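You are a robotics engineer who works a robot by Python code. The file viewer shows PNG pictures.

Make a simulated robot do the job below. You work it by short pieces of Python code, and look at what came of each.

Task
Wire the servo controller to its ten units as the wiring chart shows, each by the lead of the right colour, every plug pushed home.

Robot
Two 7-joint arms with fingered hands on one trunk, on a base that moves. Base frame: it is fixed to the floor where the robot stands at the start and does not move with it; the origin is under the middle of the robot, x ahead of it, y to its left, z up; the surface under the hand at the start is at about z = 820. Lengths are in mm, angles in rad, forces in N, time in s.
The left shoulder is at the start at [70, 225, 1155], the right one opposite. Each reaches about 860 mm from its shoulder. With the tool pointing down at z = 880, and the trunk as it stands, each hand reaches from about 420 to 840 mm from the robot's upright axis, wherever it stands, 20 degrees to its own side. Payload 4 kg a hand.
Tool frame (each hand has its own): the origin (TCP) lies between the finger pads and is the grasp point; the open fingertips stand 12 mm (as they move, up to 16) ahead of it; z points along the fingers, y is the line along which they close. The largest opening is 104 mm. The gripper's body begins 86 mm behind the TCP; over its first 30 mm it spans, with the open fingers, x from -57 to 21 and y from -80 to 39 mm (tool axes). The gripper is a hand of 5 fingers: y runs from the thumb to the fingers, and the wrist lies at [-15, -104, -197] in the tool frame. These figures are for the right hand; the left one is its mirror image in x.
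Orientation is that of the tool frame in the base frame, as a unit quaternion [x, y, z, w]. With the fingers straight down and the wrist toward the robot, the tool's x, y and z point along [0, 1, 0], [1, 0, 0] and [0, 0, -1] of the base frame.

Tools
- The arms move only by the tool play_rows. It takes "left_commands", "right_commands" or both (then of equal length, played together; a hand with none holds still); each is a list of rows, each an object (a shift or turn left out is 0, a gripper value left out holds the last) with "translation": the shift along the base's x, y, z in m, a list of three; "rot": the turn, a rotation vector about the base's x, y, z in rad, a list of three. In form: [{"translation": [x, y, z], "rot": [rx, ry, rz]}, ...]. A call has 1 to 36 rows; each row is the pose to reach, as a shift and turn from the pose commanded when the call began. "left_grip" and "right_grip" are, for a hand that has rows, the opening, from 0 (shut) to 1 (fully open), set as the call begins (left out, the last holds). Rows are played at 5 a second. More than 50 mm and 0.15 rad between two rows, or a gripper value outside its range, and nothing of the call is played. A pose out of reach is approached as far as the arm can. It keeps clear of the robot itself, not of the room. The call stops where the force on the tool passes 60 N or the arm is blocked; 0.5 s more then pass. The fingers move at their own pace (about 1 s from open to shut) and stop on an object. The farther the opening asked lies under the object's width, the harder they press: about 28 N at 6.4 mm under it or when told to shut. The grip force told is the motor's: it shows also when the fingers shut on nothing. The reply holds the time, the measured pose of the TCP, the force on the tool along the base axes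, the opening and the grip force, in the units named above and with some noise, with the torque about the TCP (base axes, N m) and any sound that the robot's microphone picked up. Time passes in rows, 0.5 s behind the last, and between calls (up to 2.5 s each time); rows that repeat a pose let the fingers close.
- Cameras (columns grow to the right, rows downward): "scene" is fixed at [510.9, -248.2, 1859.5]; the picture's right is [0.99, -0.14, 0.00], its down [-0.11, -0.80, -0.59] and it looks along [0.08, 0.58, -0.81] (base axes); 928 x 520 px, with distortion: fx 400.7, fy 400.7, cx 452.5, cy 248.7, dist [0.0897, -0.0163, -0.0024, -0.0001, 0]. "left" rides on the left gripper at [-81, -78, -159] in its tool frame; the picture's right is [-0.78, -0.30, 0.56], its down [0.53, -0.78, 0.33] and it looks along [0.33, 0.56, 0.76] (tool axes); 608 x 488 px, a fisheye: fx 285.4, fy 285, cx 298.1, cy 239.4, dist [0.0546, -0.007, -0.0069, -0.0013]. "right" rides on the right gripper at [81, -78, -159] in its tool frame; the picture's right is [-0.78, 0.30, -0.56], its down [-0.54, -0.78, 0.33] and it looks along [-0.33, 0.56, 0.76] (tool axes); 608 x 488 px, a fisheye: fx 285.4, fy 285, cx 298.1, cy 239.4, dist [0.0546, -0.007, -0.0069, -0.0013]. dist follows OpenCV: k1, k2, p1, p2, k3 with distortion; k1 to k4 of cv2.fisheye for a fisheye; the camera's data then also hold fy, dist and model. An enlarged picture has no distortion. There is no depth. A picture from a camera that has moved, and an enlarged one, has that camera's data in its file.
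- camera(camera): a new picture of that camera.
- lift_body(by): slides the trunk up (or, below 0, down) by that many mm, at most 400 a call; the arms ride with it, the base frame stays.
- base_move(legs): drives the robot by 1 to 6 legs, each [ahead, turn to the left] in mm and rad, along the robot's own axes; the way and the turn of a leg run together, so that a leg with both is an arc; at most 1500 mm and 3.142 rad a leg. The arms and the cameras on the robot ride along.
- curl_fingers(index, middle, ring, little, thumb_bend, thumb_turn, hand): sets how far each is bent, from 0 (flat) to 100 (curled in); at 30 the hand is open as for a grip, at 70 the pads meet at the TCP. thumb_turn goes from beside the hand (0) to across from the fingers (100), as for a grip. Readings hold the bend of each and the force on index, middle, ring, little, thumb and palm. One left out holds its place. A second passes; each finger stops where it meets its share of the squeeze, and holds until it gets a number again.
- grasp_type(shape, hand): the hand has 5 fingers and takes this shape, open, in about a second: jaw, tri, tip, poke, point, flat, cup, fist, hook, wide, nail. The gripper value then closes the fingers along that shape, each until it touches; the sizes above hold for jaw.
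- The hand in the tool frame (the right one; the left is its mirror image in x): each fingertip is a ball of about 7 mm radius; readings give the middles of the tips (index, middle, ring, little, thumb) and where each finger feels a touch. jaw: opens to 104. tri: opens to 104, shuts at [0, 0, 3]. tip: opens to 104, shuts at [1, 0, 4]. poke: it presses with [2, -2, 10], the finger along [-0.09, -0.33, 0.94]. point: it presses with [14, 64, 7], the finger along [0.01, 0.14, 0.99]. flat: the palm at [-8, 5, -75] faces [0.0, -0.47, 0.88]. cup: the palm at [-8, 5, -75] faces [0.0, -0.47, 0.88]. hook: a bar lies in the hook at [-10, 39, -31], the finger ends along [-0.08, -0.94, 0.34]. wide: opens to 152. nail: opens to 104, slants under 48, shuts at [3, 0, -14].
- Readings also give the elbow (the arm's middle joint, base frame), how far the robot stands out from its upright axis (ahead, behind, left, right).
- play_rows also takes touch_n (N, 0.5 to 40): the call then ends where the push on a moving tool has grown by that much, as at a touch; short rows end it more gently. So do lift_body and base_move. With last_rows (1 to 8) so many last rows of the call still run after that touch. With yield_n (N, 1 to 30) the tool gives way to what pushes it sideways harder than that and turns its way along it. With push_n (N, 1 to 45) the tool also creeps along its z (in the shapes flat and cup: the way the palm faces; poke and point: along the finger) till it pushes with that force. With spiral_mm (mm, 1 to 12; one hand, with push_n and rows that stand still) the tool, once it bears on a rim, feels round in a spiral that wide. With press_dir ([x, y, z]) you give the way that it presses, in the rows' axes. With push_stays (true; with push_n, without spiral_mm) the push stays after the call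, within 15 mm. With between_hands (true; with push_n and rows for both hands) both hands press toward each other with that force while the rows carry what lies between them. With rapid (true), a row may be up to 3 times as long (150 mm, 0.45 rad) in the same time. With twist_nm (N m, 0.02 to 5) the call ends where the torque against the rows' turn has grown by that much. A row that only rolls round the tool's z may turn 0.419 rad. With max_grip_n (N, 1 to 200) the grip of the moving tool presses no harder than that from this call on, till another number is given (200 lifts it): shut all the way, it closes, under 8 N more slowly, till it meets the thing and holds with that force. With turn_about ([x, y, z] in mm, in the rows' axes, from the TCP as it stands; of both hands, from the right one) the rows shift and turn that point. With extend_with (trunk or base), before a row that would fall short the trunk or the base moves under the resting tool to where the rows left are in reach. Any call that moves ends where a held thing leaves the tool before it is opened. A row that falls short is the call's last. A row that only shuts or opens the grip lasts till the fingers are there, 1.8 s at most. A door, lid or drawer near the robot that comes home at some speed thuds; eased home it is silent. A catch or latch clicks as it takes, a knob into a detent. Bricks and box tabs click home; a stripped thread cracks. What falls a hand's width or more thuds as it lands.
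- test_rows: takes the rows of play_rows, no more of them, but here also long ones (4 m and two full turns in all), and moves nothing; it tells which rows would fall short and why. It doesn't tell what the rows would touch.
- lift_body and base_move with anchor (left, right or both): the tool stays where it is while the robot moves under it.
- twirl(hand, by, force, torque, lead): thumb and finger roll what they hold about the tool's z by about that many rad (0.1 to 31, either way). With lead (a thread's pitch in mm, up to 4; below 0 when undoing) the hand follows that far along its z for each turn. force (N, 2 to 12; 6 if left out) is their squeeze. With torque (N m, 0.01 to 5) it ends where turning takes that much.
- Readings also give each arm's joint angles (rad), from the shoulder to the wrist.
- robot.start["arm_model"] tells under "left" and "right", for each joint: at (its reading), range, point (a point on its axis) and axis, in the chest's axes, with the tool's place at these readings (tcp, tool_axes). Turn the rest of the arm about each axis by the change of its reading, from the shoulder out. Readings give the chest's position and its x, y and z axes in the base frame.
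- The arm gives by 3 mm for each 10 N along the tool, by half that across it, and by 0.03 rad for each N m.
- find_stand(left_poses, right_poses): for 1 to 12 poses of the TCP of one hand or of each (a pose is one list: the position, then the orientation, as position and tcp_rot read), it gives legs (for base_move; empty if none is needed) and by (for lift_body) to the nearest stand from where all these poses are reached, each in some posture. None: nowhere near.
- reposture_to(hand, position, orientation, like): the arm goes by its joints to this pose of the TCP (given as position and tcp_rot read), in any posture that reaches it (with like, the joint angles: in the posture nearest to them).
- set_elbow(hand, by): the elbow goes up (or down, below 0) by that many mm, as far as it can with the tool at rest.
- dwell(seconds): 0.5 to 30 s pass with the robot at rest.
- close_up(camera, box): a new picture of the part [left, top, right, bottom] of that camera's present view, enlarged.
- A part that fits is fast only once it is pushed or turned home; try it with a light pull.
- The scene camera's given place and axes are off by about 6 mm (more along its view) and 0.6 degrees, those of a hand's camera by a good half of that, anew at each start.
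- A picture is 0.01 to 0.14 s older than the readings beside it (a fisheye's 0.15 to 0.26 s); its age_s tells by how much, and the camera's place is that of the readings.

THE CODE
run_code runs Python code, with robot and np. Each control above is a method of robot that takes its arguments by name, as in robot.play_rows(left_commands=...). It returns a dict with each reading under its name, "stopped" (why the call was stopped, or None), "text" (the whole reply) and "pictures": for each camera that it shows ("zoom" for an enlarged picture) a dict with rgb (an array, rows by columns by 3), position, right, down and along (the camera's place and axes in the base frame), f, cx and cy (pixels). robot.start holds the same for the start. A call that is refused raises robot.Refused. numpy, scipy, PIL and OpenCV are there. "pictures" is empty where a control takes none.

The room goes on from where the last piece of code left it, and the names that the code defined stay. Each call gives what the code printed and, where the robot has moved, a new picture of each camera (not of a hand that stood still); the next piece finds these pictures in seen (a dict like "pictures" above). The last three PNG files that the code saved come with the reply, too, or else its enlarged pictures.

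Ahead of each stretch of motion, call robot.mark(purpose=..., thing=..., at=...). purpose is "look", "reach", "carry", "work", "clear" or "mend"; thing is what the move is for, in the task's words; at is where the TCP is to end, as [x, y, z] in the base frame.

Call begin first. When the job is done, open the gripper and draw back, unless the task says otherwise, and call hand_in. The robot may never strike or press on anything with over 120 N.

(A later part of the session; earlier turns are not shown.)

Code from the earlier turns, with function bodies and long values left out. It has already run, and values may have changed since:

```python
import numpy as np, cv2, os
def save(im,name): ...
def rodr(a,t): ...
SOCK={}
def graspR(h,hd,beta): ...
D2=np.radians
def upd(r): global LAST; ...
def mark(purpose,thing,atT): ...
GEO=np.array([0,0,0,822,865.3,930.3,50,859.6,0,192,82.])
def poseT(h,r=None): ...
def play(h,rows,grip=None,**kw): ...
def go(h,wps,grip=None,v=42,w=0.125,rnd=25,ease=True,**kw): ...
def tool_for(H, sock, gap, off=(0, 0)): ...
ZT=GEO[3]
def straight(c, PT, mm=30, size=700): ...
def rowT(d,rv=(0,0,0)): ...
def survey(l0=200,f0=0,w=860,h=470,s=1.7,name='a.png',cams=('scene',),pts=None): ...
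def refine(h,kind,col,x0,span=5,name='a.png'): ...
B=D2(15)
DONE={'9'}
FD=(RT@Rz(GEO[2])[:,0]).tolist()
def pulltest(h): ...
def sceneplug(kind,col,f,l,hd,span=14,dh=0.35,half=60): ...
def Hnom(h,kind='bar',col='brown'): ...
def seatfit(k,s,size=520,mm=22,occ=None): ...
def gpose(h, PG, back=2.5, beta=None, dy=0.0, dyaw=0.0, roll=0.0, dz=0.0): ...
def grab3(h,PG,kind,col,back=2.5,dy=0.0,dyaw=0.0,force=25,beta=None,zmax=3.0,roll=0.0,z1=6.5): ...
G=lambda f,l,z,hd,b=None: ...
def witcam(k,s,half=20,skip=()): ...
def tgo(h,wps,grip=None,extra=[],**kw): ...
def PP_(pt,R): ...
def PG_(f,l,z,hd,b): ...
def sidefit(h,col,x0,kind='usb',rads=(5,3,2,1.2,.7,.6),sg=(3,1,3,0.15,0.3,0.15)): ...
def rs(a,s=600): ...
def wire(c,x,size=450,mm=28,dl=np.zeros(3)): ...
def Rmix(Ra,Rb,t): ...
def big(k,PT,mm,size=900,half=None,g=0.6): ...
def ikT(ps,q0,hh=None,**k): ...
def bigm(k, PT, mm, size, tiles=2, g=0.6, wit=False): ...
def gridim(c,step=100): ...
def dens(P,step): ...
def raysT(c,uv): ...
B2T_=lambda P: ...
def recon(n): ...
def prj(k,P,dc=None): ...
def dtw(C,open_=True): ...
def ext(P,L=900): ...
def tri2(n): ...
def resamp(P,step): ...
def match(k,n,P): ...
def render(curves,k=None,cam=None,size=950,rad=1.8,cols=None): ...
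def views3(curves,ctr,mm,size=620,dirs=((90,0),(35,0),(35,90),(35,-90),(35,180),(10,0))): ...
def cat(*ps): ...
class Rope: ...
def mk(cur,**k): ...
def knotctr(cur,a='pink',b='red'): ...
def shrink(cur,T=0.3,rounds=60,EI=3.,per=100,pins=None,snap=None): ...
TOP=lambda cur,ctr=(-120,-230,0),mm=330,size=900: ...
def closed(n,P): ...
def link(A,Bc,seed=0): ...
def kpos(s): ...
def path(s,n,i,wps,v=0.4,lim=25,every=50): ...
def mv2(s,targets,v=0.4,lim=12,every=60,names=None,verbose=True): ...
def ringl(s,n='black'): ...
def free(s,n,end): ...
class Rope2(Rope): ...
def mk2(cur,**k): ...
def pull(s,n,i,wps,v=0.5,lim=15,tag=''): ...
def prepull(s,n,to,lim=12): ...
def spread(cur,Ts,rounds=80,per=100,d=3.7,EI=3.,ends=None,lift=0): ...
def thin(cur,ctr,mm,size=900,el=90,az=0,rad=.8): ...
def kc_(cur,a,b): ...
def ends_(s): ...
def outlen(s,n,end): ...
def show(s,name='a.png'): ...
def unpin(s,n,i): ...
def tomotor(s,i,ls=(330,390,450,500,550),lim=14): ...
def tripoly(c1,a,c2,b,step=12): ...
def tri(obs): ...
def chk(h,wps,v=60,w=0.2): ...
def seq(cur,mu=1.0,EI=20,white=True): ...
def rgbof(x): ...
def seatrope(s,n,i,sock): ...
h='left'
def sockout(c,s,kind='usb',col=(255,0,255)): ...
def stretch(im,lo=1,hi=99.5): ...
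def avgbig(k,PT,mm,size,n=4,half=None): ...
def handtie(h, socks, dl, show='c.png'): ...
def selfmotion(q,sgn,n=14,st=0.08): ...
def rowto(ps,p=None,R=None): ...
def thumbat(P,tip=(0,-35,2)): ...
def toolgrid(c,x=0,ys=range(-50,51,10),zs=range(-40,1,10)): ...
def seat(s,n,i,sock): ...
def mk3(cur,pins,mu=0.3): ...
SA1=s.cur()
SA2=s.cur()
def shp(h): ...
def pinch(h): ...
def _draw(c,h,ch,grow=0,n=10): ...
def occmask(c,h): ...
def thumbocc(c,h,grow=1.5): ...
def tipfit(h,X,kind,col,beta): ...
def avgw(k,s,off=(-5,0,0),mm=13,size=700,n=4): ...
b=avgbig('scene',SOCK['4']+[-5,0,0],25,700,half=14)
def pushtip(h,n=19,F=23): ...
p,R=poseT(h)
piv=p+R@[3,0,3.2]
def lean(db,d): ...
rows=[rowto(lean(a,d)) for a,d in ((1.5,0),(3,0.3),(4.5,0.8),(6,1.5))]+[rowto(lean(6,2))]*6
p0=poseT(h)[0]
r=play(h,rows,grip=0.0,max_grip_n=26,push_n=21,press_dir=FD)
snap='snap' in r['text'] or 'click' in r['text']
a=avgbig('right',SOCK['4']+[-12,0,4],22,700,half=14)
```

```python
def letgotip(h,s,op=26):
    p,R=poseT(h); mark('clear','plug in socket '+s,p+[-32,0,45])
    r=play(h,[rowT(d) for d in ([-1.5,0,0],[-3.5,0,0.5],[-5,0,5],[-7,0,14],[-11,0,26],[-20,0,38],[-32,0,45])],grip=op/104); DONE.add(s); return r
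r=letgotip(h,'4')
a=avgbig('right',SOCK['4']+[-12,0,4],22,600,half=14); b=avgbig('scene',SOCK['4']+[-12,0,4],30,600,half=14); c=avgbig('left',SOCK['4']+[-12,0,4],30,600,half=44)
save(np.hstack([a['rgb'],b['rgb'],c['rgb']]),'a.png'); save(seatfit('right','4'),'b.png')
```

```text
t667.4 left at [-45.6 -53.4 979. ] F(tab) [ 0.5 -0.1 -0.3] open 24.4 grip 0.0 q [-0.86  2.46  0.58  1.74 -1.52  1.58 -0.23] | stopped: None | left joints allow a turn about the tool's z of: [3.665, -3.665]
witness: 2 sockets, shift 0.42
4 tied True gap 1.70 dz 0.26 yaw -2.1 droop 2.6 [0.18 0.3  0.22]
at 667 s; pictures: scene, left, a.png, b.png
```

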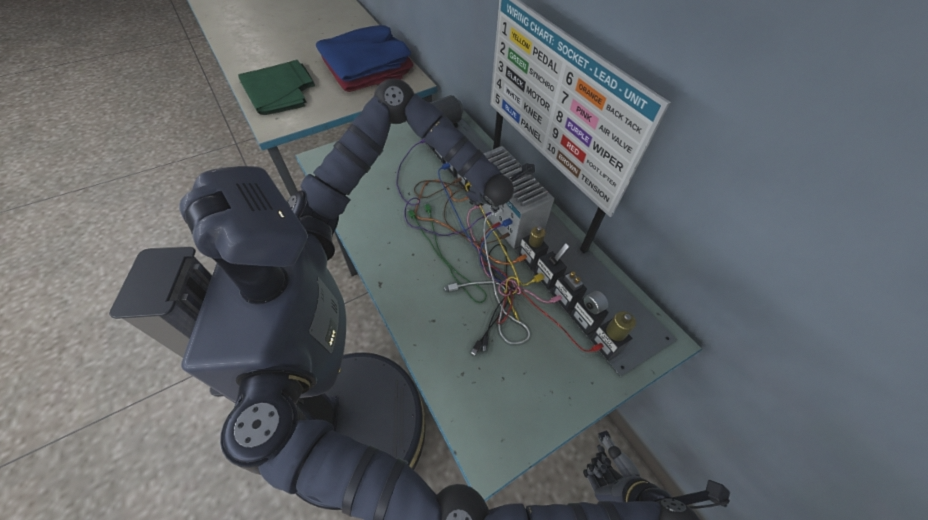

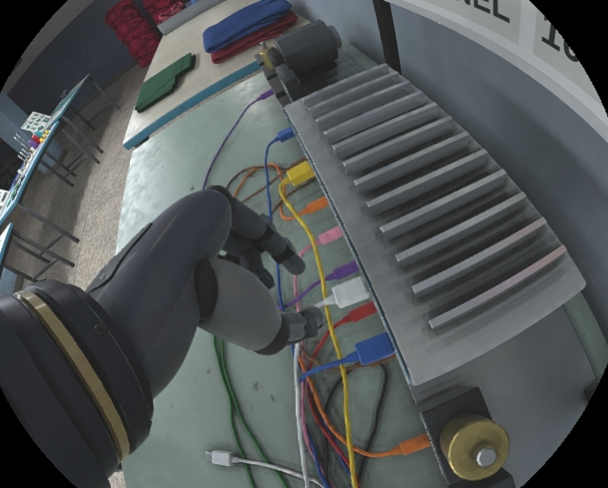

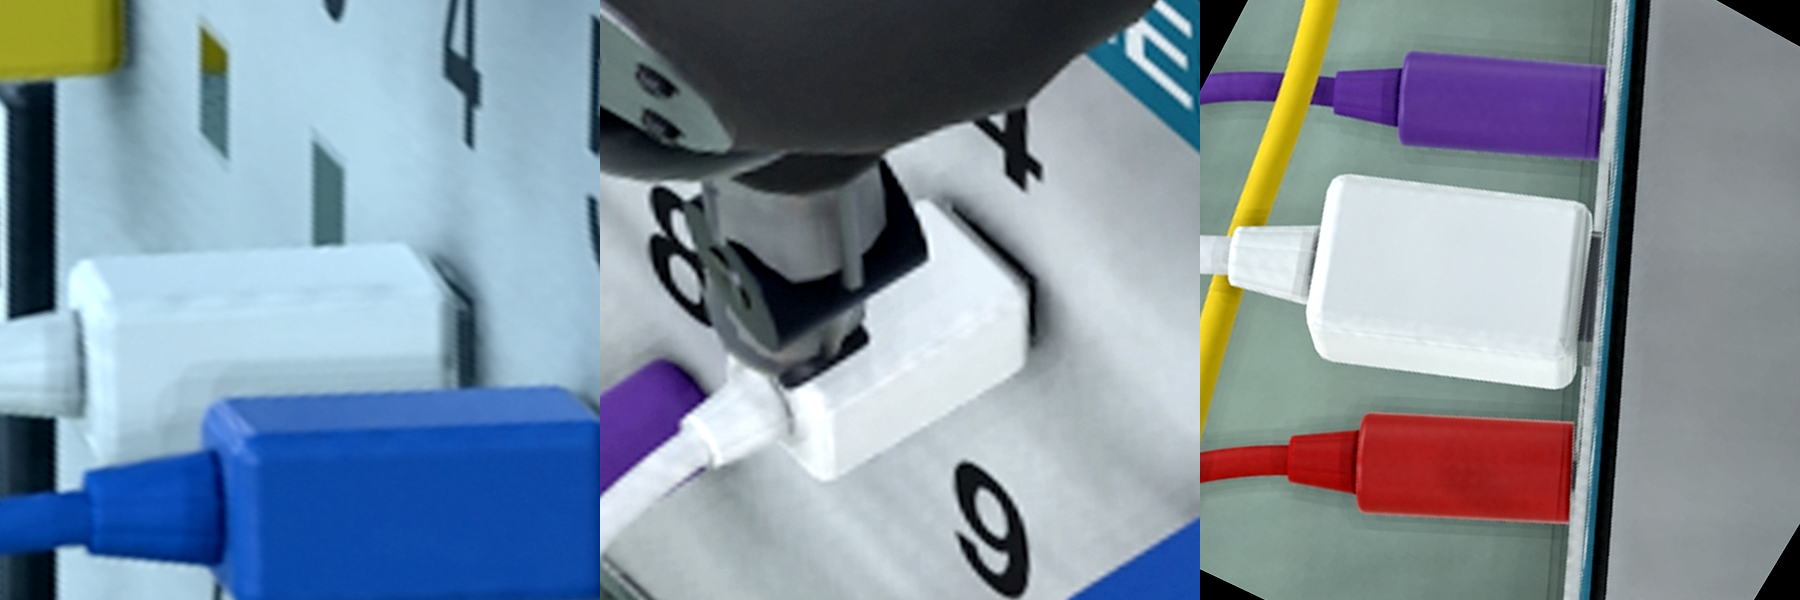

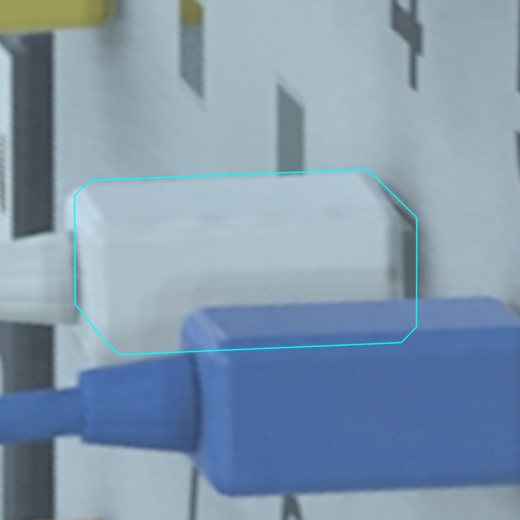

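```python
r=upd(robot.grasp_type(shape='nail',hand=h)) if mark('mend','white plug in 4: press it flush',poseT(h)[0]) is None else None
Rg=graspR(h,GEO[2],B); pp=SOCK['4']+[-1.7-26.7-9,0,0.5]+[1,0.3,1.5]; tgt=pp-Rg@pinch(h)
mark('work','white plug in 4: press it flush',tgt+[5,0,0])
r=go(h,[(tgt+[0,0,45],Rg),(tgt+[0,0,16],Rg)],grip=13/104,v=7,w=0.05,rnd=5); print(r['left_fingertips'])
o=handtie(h,['5','8'],[-1,-0.3,-1.5])
a=avgbig('right',SOCK['4']+[-25,0,8],30,600,half=16); c=avgbig('left',SOCK['4']+[-30,0,4],30,600,half=50); save(np.hstack([a['rgb'],c['rgb']]),'a.png')
```

```text
t671.0 left at [-34.2 -56.2 930.3] F(tab) [0.3 0.3 0.3] open 12.7 grip 0.0 q [-0.98  2.48  0.57  1.69 -1.57  1.5  -0.2 ] | stopped: None | left joints allow a turn about the tool's z of: [3.665, -3.491]
[[-2.3, 14.1, -13.5], [8.2, -3.8, -46.7], [26.0, -7.3, -54.7], [35.9, -7.8, -61.0], [-2.6, -14.5, -14.4]]
5 hand delta [-1.4  0.1 -1.7] sd [0.1 0.1 0.3]
8 hand delta [-1.   0.9 -1.5] sd [0.1 0.2 0.3]
at 671 s; pictures: scene, left, c.png, a.png
```

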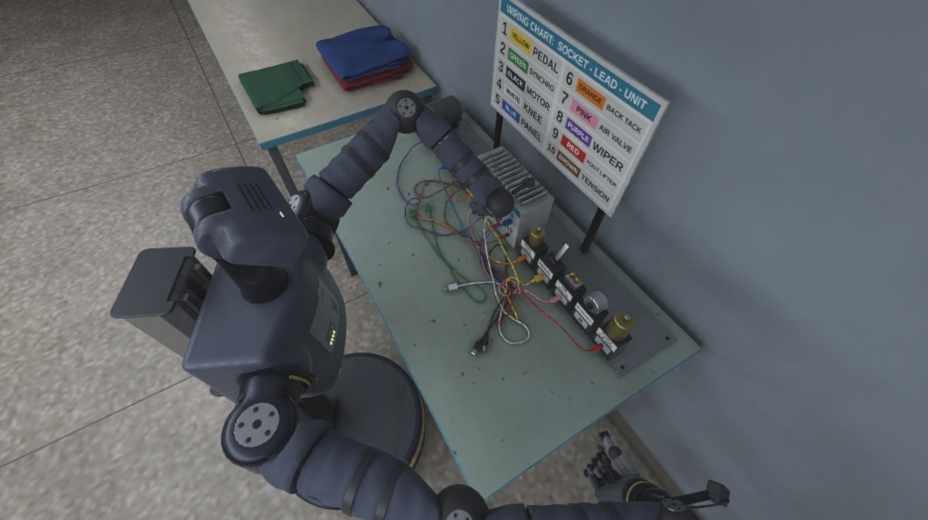

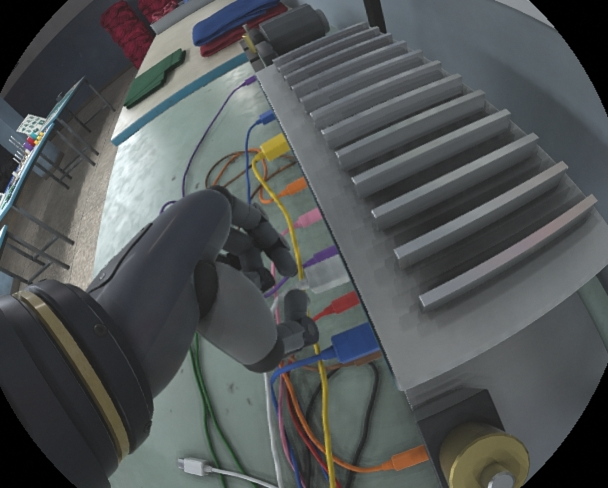

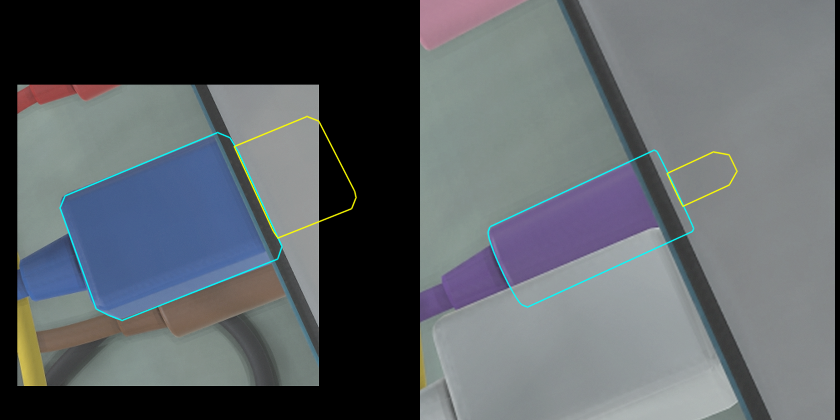

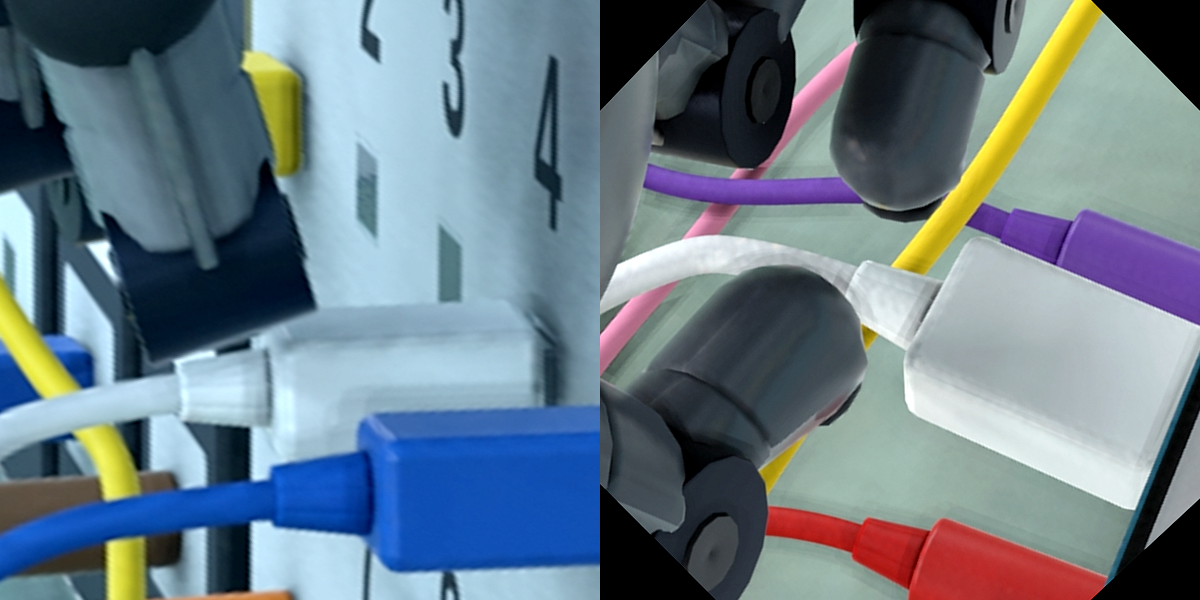

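```python
print(tgt.round(1)); tgt[1]-=0.6
r=go(h,[(tgt+[0,0,9],Rg),(tgt,Rg)],v=4,w=0.04,rnd=3,ease=False,touch_n=3); print((poseT(h)[0]-tgt).round(1))
if poseT(h)[0][2]-tgt[2]<3:
    p0=poseT(h)[0]; r=play(h,[rowT([d,0,0]) for d in [0,0,1,2,3]+[4]*6],grip=0.0,max_grip_n=14,push_n=19,press_dir=FD); print(poseT(h)[0]-p0,r['left_fingertips'],r['left_finger forces'])
a=avgbig('right',SOCK['4']+[-18,0,4],26,700,half=16); save(a['rgb'],'a.png')
```

```text
[-36.  -54.1 914.9]
t672.1 left at [-36.4 -55.3 914.5] F(tab) [-0.3 -0.5 -0.6] open 13.2 grip 0.0 q [-1.01  2.48  0.56  1.7  -1.6   1.47 -0.18] | stopped: None | left joints allow a turn about the tool's z of: [3.665, -3.491]
[-0.4 -0.5 -0.4]
t675.7 left at [-34.5 -51.2 914.6] F(tab) [-18.7   3.4   0.1] open 1.9 grip 14.3 q [-1.02  2.49  0.55  1.67 -1.58  1.47 -0.2 ] | stopped: None | left_mean force: [-19.61, -5.06, 0.05] ; left_touch: [[-8.8, 5.4, -10.5], -, -, -, [-1.8, -4.2, -14.3]] ; right_mean force: [-0.19, 0.09, 0.14] ; left joints allow a turn about the tool's z of: [3.665, -6.283]
[1.887 4.09  0.1  ] [[-6.1, 6.3, -14.2], [8.2, -2.6, -58.7], [25.3, -5.8, -65.1], [36.1, -5.9, -69.6], [-1.6, -9.0, -16.8]] [25.7, 0.1, 0.1, 0.0, 10.1, 0.0]
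at 676 s; pictures: scene, left, a.png
```

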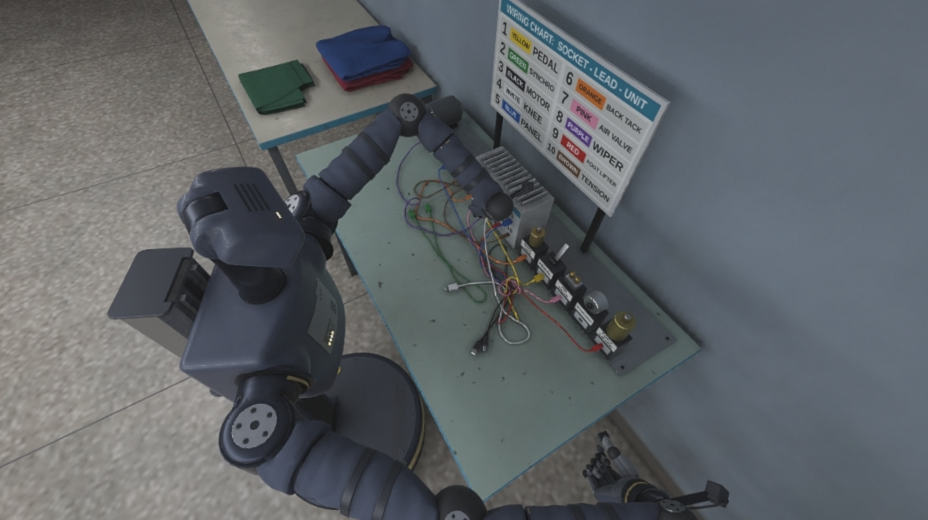

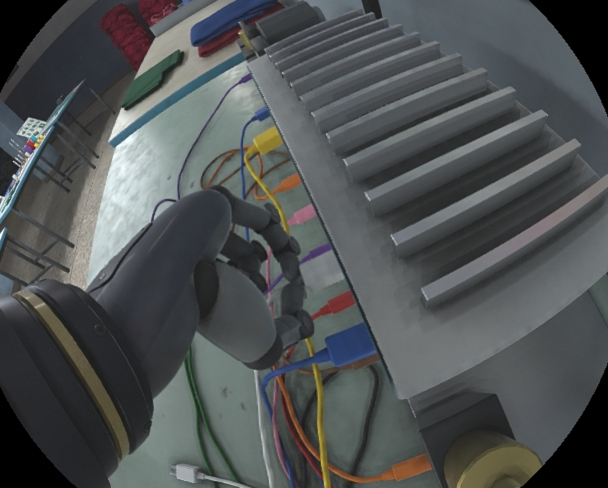

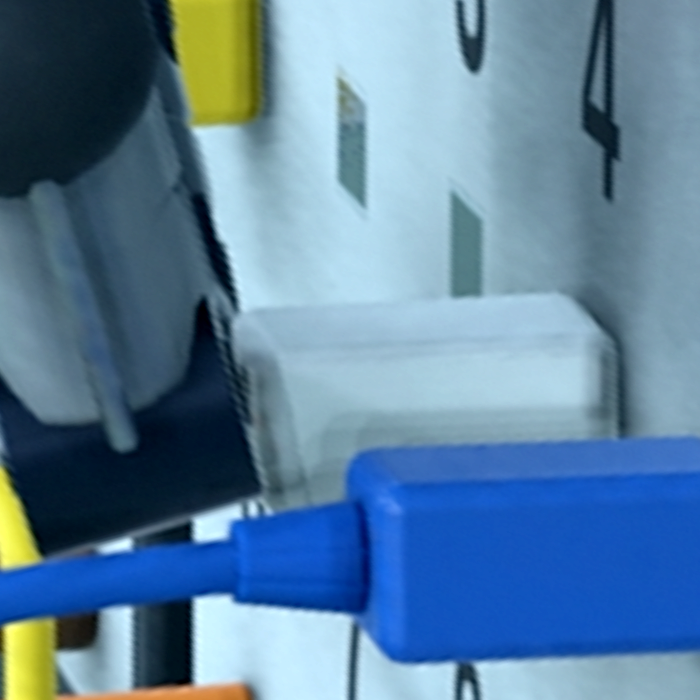

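```python
Zs=survey(l0=100,f0=-30,w=600,h=330,s=2.2,name='a.png')
PG,im=sceneplug('usb','white',-238,-165,D2(150),span=20,dh=0.6); save(im,'b.png')
```

```text
white score 0.77 [-238.  -162.7  824.6] hd 165.7 pitch -0.9 roll -0.1
at 676 s; pictures: a.png, b.png
```

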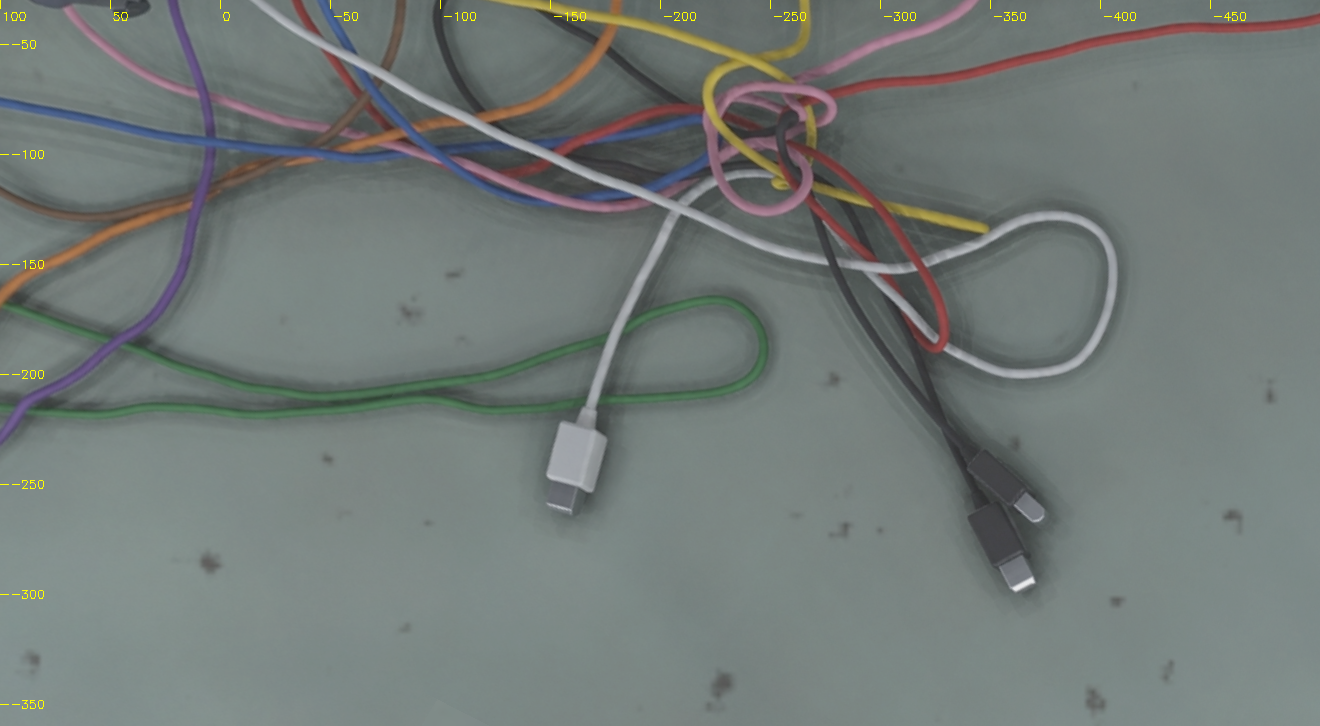

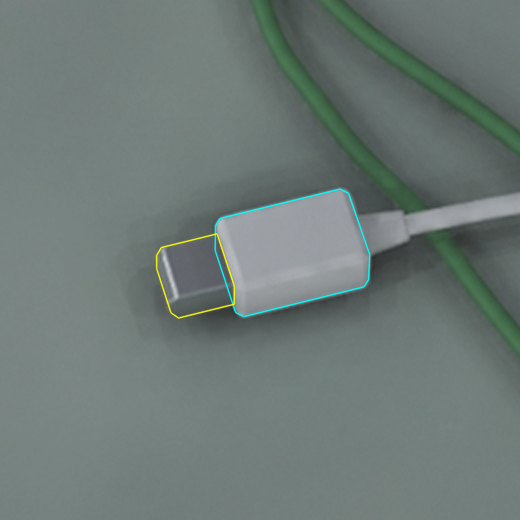

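```python
a=big('scene',[-150,-300,ZT+10],85,1000,half=55,g=0.55); save(a['rgb'],'a.png')
b=big('right',[-150,-300,ZT+10],95,1000,half=110,g=0.7); save(b['rgb'],'b.png')
save(np.hstack([TOP(SA1,(-150,-300,0),130,800),TOP(SA2,(-150,-260,0),130,800)]),'c.png')
```

```text
at 676 s; pictures: a.png, b.png, c.png
```

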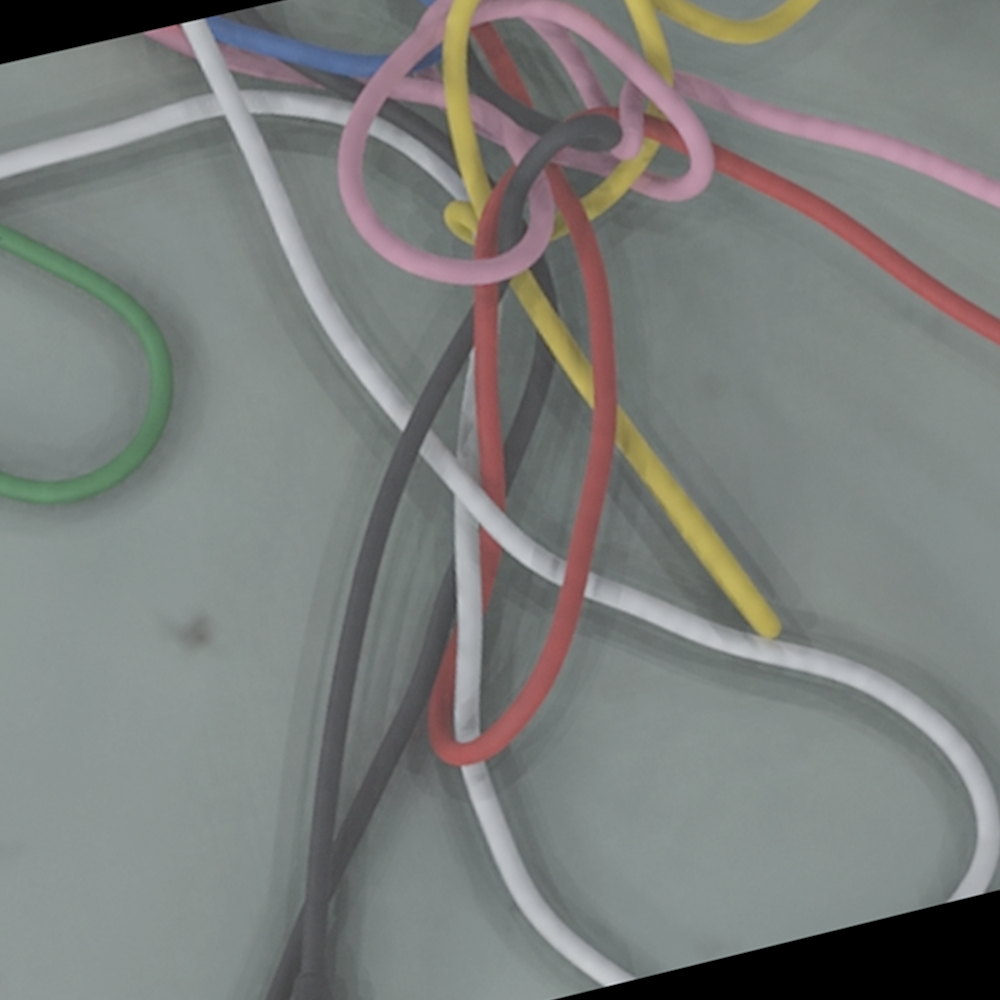

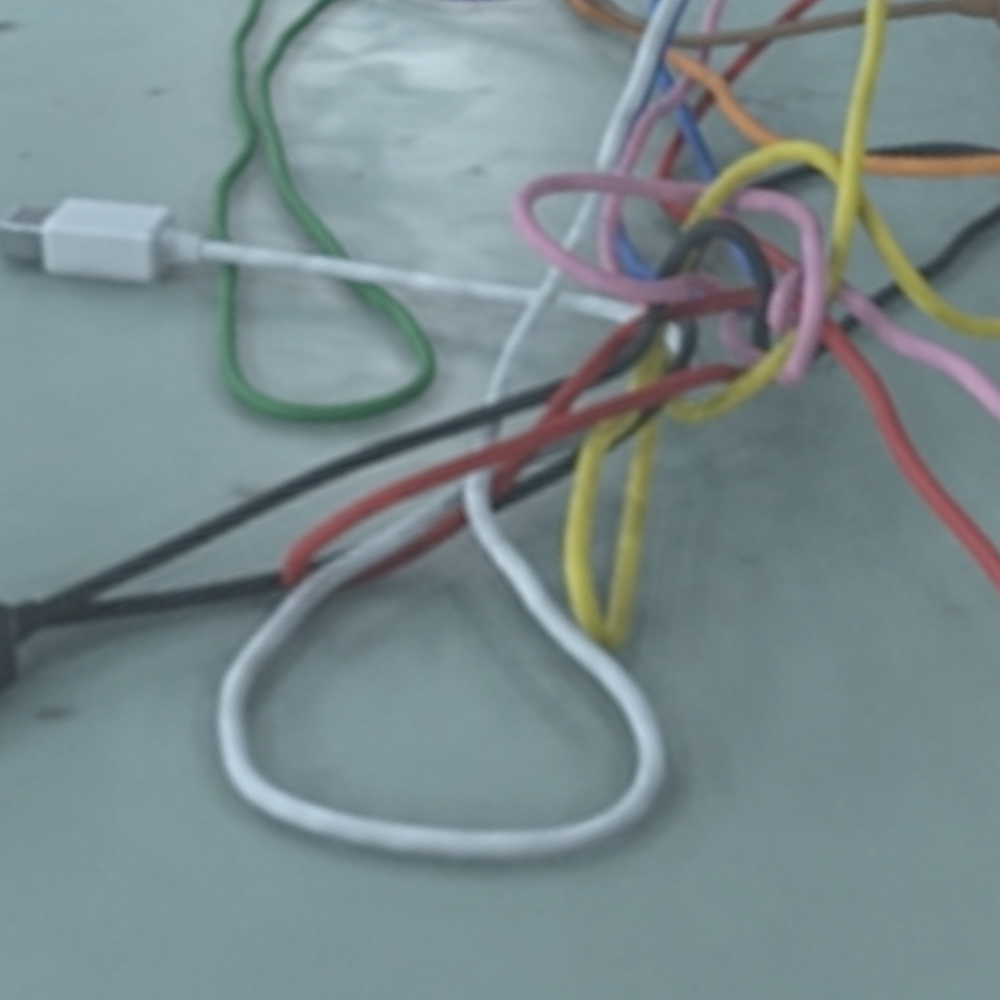

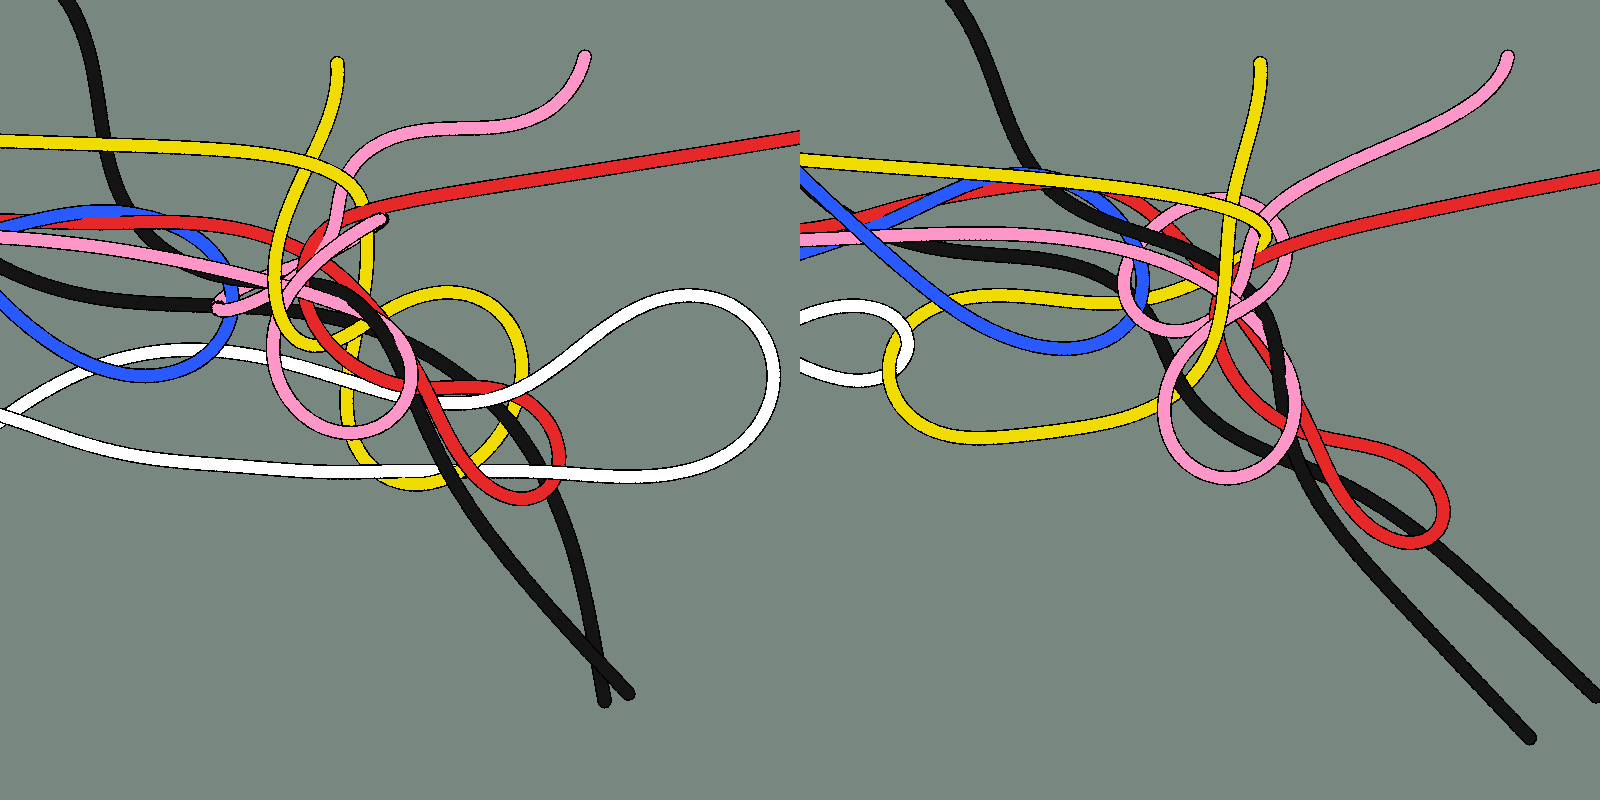

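```python
p,R=poseT(h); tgt,Rg=gpose(h,PG,back=3)
w0=[(p+[-4,-1,0],R),(p+[-6,-1,14],R),(p+[-25,0,48],R)]
w1=[G(-150,-65,ZT+160,45),G(-235,-115,ZT+120,115),(tgt+[0,0,62],graspR(h,PG[3]-0.1,B)),(tgt+[0,0,22],Rg)]
Pt,Rt=tool_for(Hnom(h,'usb','white'),'KNEE',17)
w2=[(tgt,Rg),(tgt+[0,0,40],Rg),G(-205,-60,ZT+65,115),G(-150,150,ZT+70,95),G(-110,380,ZT+55,80),G(-78,372,ZT+36,28),(Pt,Rt),(Pt+[50,0,0],Rt)]
ok=chk(h,w0+w1+w2) and chk(h,w0+w1,v=40,w=0.125); print(ok)
if ok:
    mark('clear','plug in socket 4',w0[-1][0])
    r=play(h,[rowT(d) for d in ([-2,-1,0],[-5,-1.5,1],[-7,-1.5,6],[-9,-1.5,16],[-15,-1,32],[-27,0,48])],grip=12/104)
    mark('reach','white plug',tgt); r=tgo(h,w1,grip=25/104,v=40,rnd=50)
    PG=refine(h,'usb','white',PG); save(seatfit('right','4'),'b.png')
```

```text
True
t677.5 left at [-52.2 -52.7 964.3] F(tab) [ 0.8  0.4 -0.2] open 13.5 grip 0.1 q [-0.88  2.47  0.55  1.78 -1.54  1.54 -0.21] | stopped: None | left joints allow a turn about the tool's z of: [3.665, -3.665]
t683.1 left at [-235.6 -165.5  833.3] F(tab) [0.2 1.  0.7] open 25.7 grip 0.0 q [-1.08  2.3   0.42  1.88 -0.31  0.59  1.75] | stopped: None | left joints allow a turn about the tool's z of: [0.524, -0.873]
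white score 0.88 [-239.2 -162.6  825.3] hd 164.8 pitch 0.2 roll -1.6
in tool [-2.2 -0.8  8.1]
witness: 2 sockets, shift 0.34
4 tied True gap 0.86 dz 0.90 yaw 0.5 droop 3.6 [0.28 0.3  0.18]
at 683 s; pictures: scene, left, a.png, b.png
```

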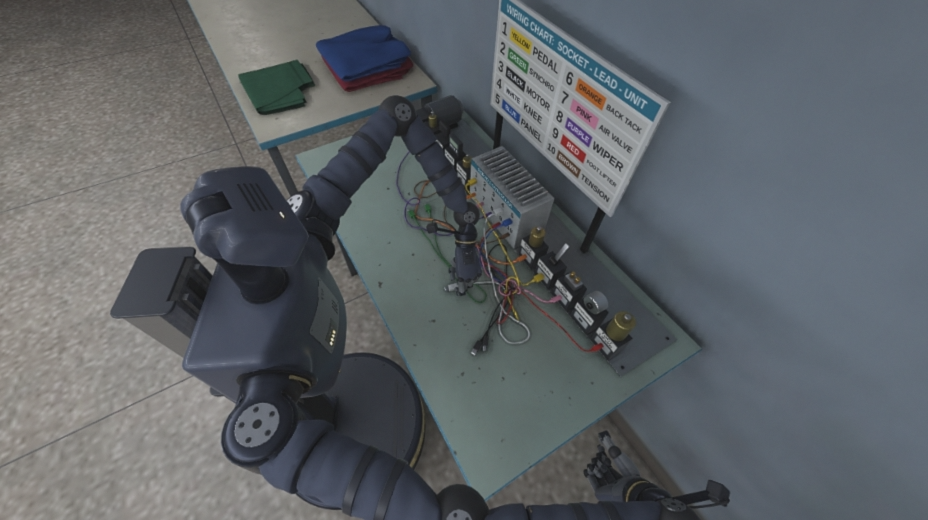

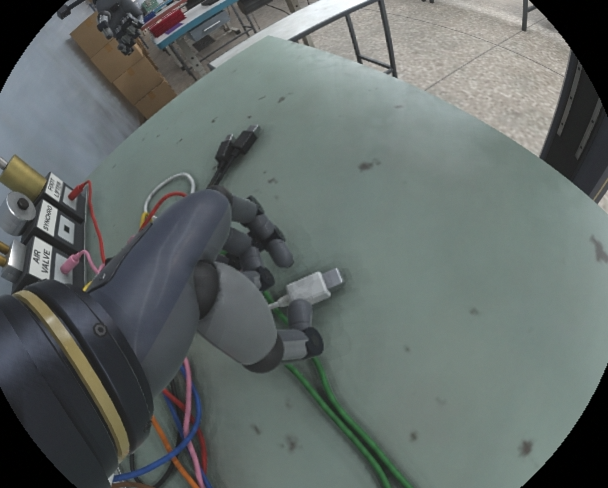

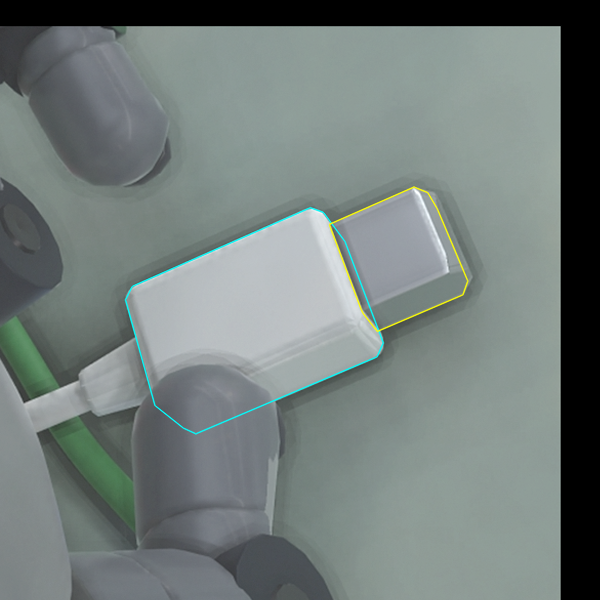

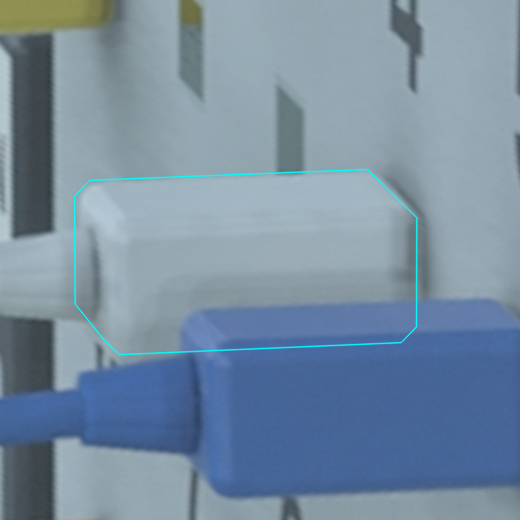

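```python
H0=grab3(h,PG,'usb','white',back=3.0)
ims=[avgbig('right',SOCK[s_]+[-4,0,1],11,500,half=8)['rgb'] for s_ in ('4','5','1')]; ims2=[avgbig('scene',SOCK[s_]+[-6,0,1],16,500,half=10)['rgb'] for s_ in ('4','5','1')]
save(np.vstack([np.hstack(ims),np.hstack(ims2)]),'b.png')
```

```text
t685.7 left at [-236.7 -165.7  813.1] F(tab) [-0.6  0.3  0.8] open 26.0 grip 0.1 q [-1.14  2.3   0.44  1.86 -0.31  0.57  1.7 ] | stopped: stopped in row 10 (left hand): the force on the tool changed by as much as was asked; the commanded pose now lies on the row's line, as far along as the tool got | left_touch: [-, -, -, -, [2.2, -22.7, -7.1]] ; left joints allow a turn about the tool's z of: [0.349, -0.873] ; stopped in row 10 (left hand): the force on the tool changed by as much as was asked; the commanded pose now lies on the row's line, as far along as the tool got
height over plan 0.1
t688.0 left at [-236.1 -165.6  813. ] F(tab) [0.7 0.3 3. ] open 11.7 grip 25.0 q [-1.15  2.3   0.44  1.86 -0.31  0.57  1.7 ] | stopped: None | left_mean force: [0.15, 0.44, 3.02] ; left_touch: [[1.1, 8.1, -9.0], -, -, -, [0.1, -8.6, -9.5]] ; right_mean force: [-0.01, 0.12, 0.03] ; left joints allow a turn about the tool's z of: [0.349, -0.873]
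[-3.4, 11.9, -13.3] [-3.0, -15.4, -15.2] [21.4, 0.0, 0.0, 0.1, 22.1, 0.1]
white score 0.93 [-240.  -162.1  825.7] hd 166.7 pitch 0.1 roll 0.1
in hand: centre [ -7.75  -1.   -10.96] pinch in plug [-5.3 -0.6  2. ] yaw pitch roll [ 1.4 -0.3 -0.7] sd [0.14 0.15 0.27] [0.4 0.7 1.5]
at 688 s; pictures: scene, left, a.png, b.png
```

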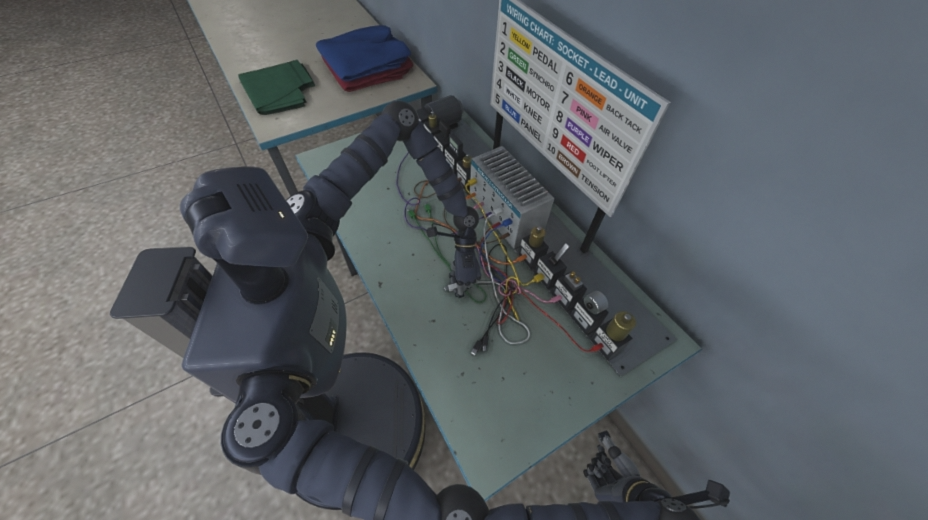

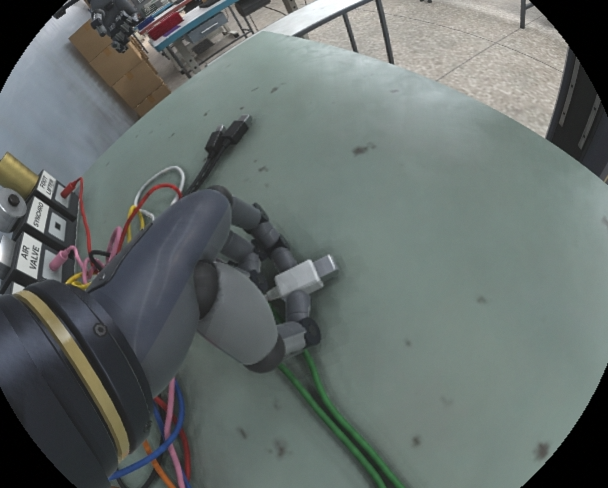

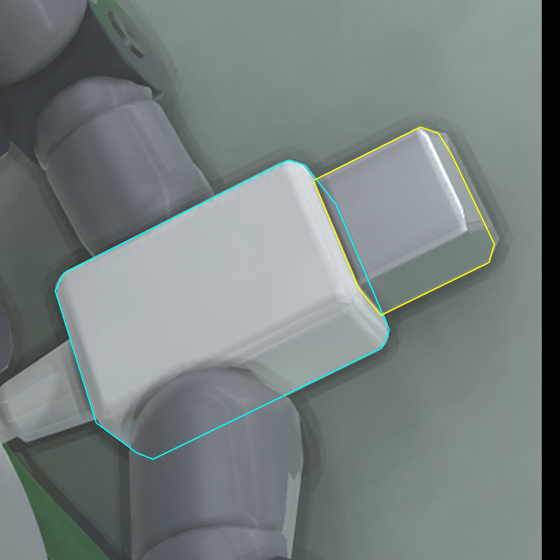

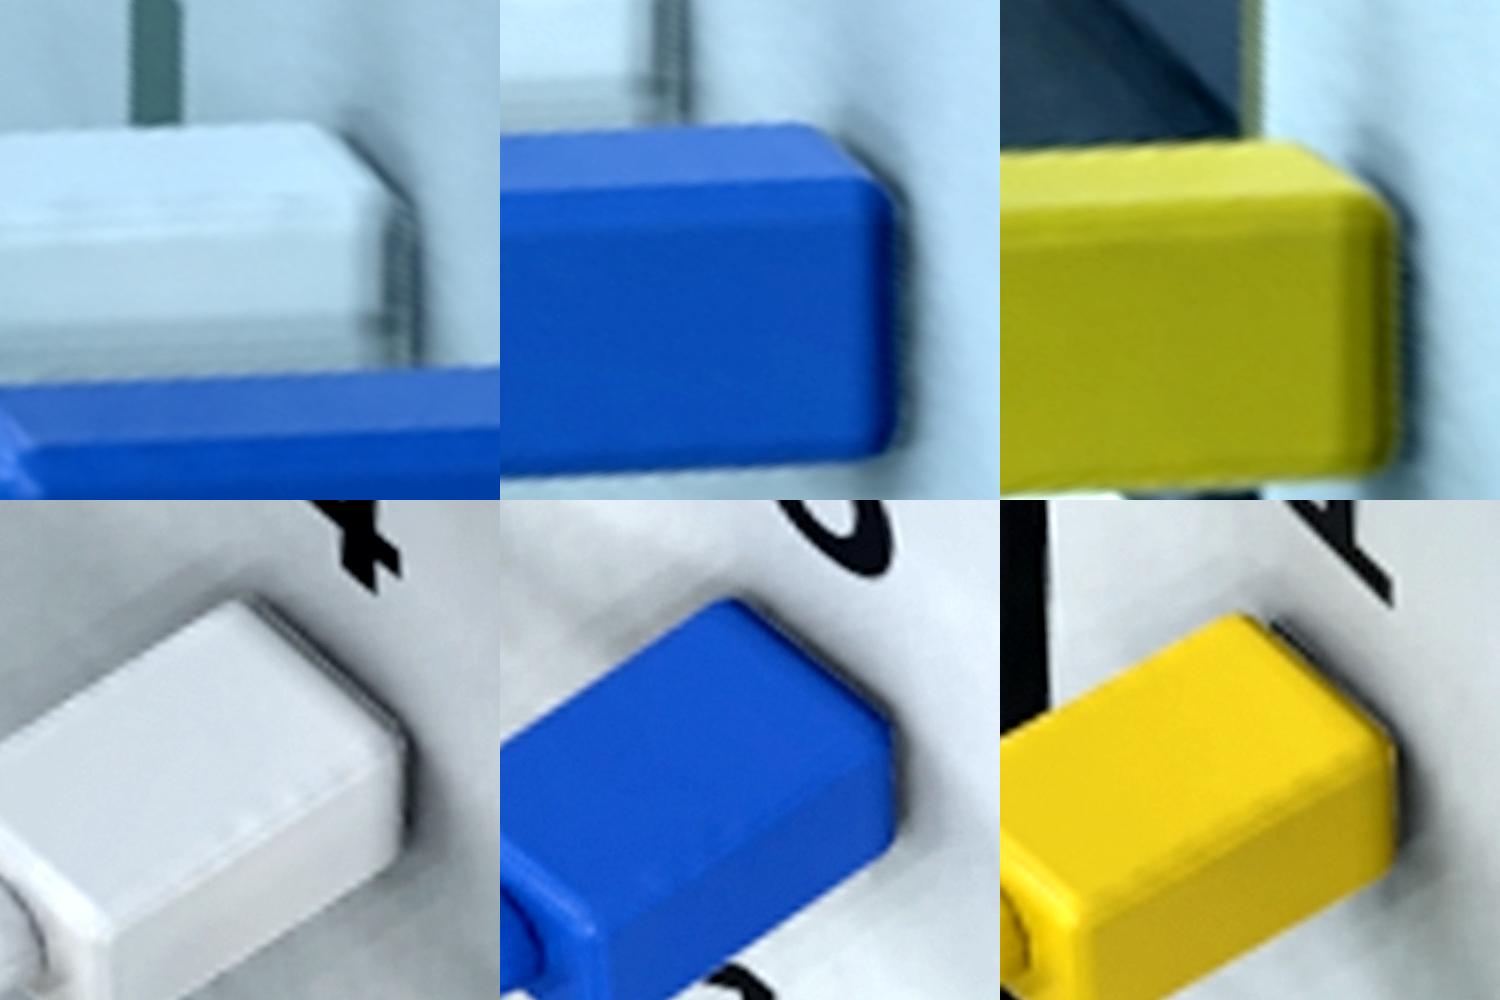

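```python
p,R=poseT(h); Pt,Rt=tool_for(H0,'KNEE',17); mark('carry','white plug',Pt)
w2=[(p+[0,0,12],R),(p+[3,8,40],graspR(h,D2(158),B)),G(-205,-65,ZT+60,118),G(-170,95,ZT+66,100)]
r=tgo(h,w2,v=22,w=0.11,rnd=30)
Zs=survey(l0=100,f0=-30,w=600,h=300,s=2.2,name='a.png')
```

```text
t692.0 left at [-169.5   95.9  884.1] F(tab) [ 0.3 -0.9  0.2] open 11.1 grip 24.9 q [-0.86  2.1   0.25  1.58 -0.86  1.56  0.79] | stopped: None | left_touch: [[-0.8, 7.6, -9.3], -, -, -, [0.0, -9.4, -9.4]] ; left joints allow a turn about the tool's z of: [5.236, -2.443]
at 692 s; pictures: scene, left, a.png
```

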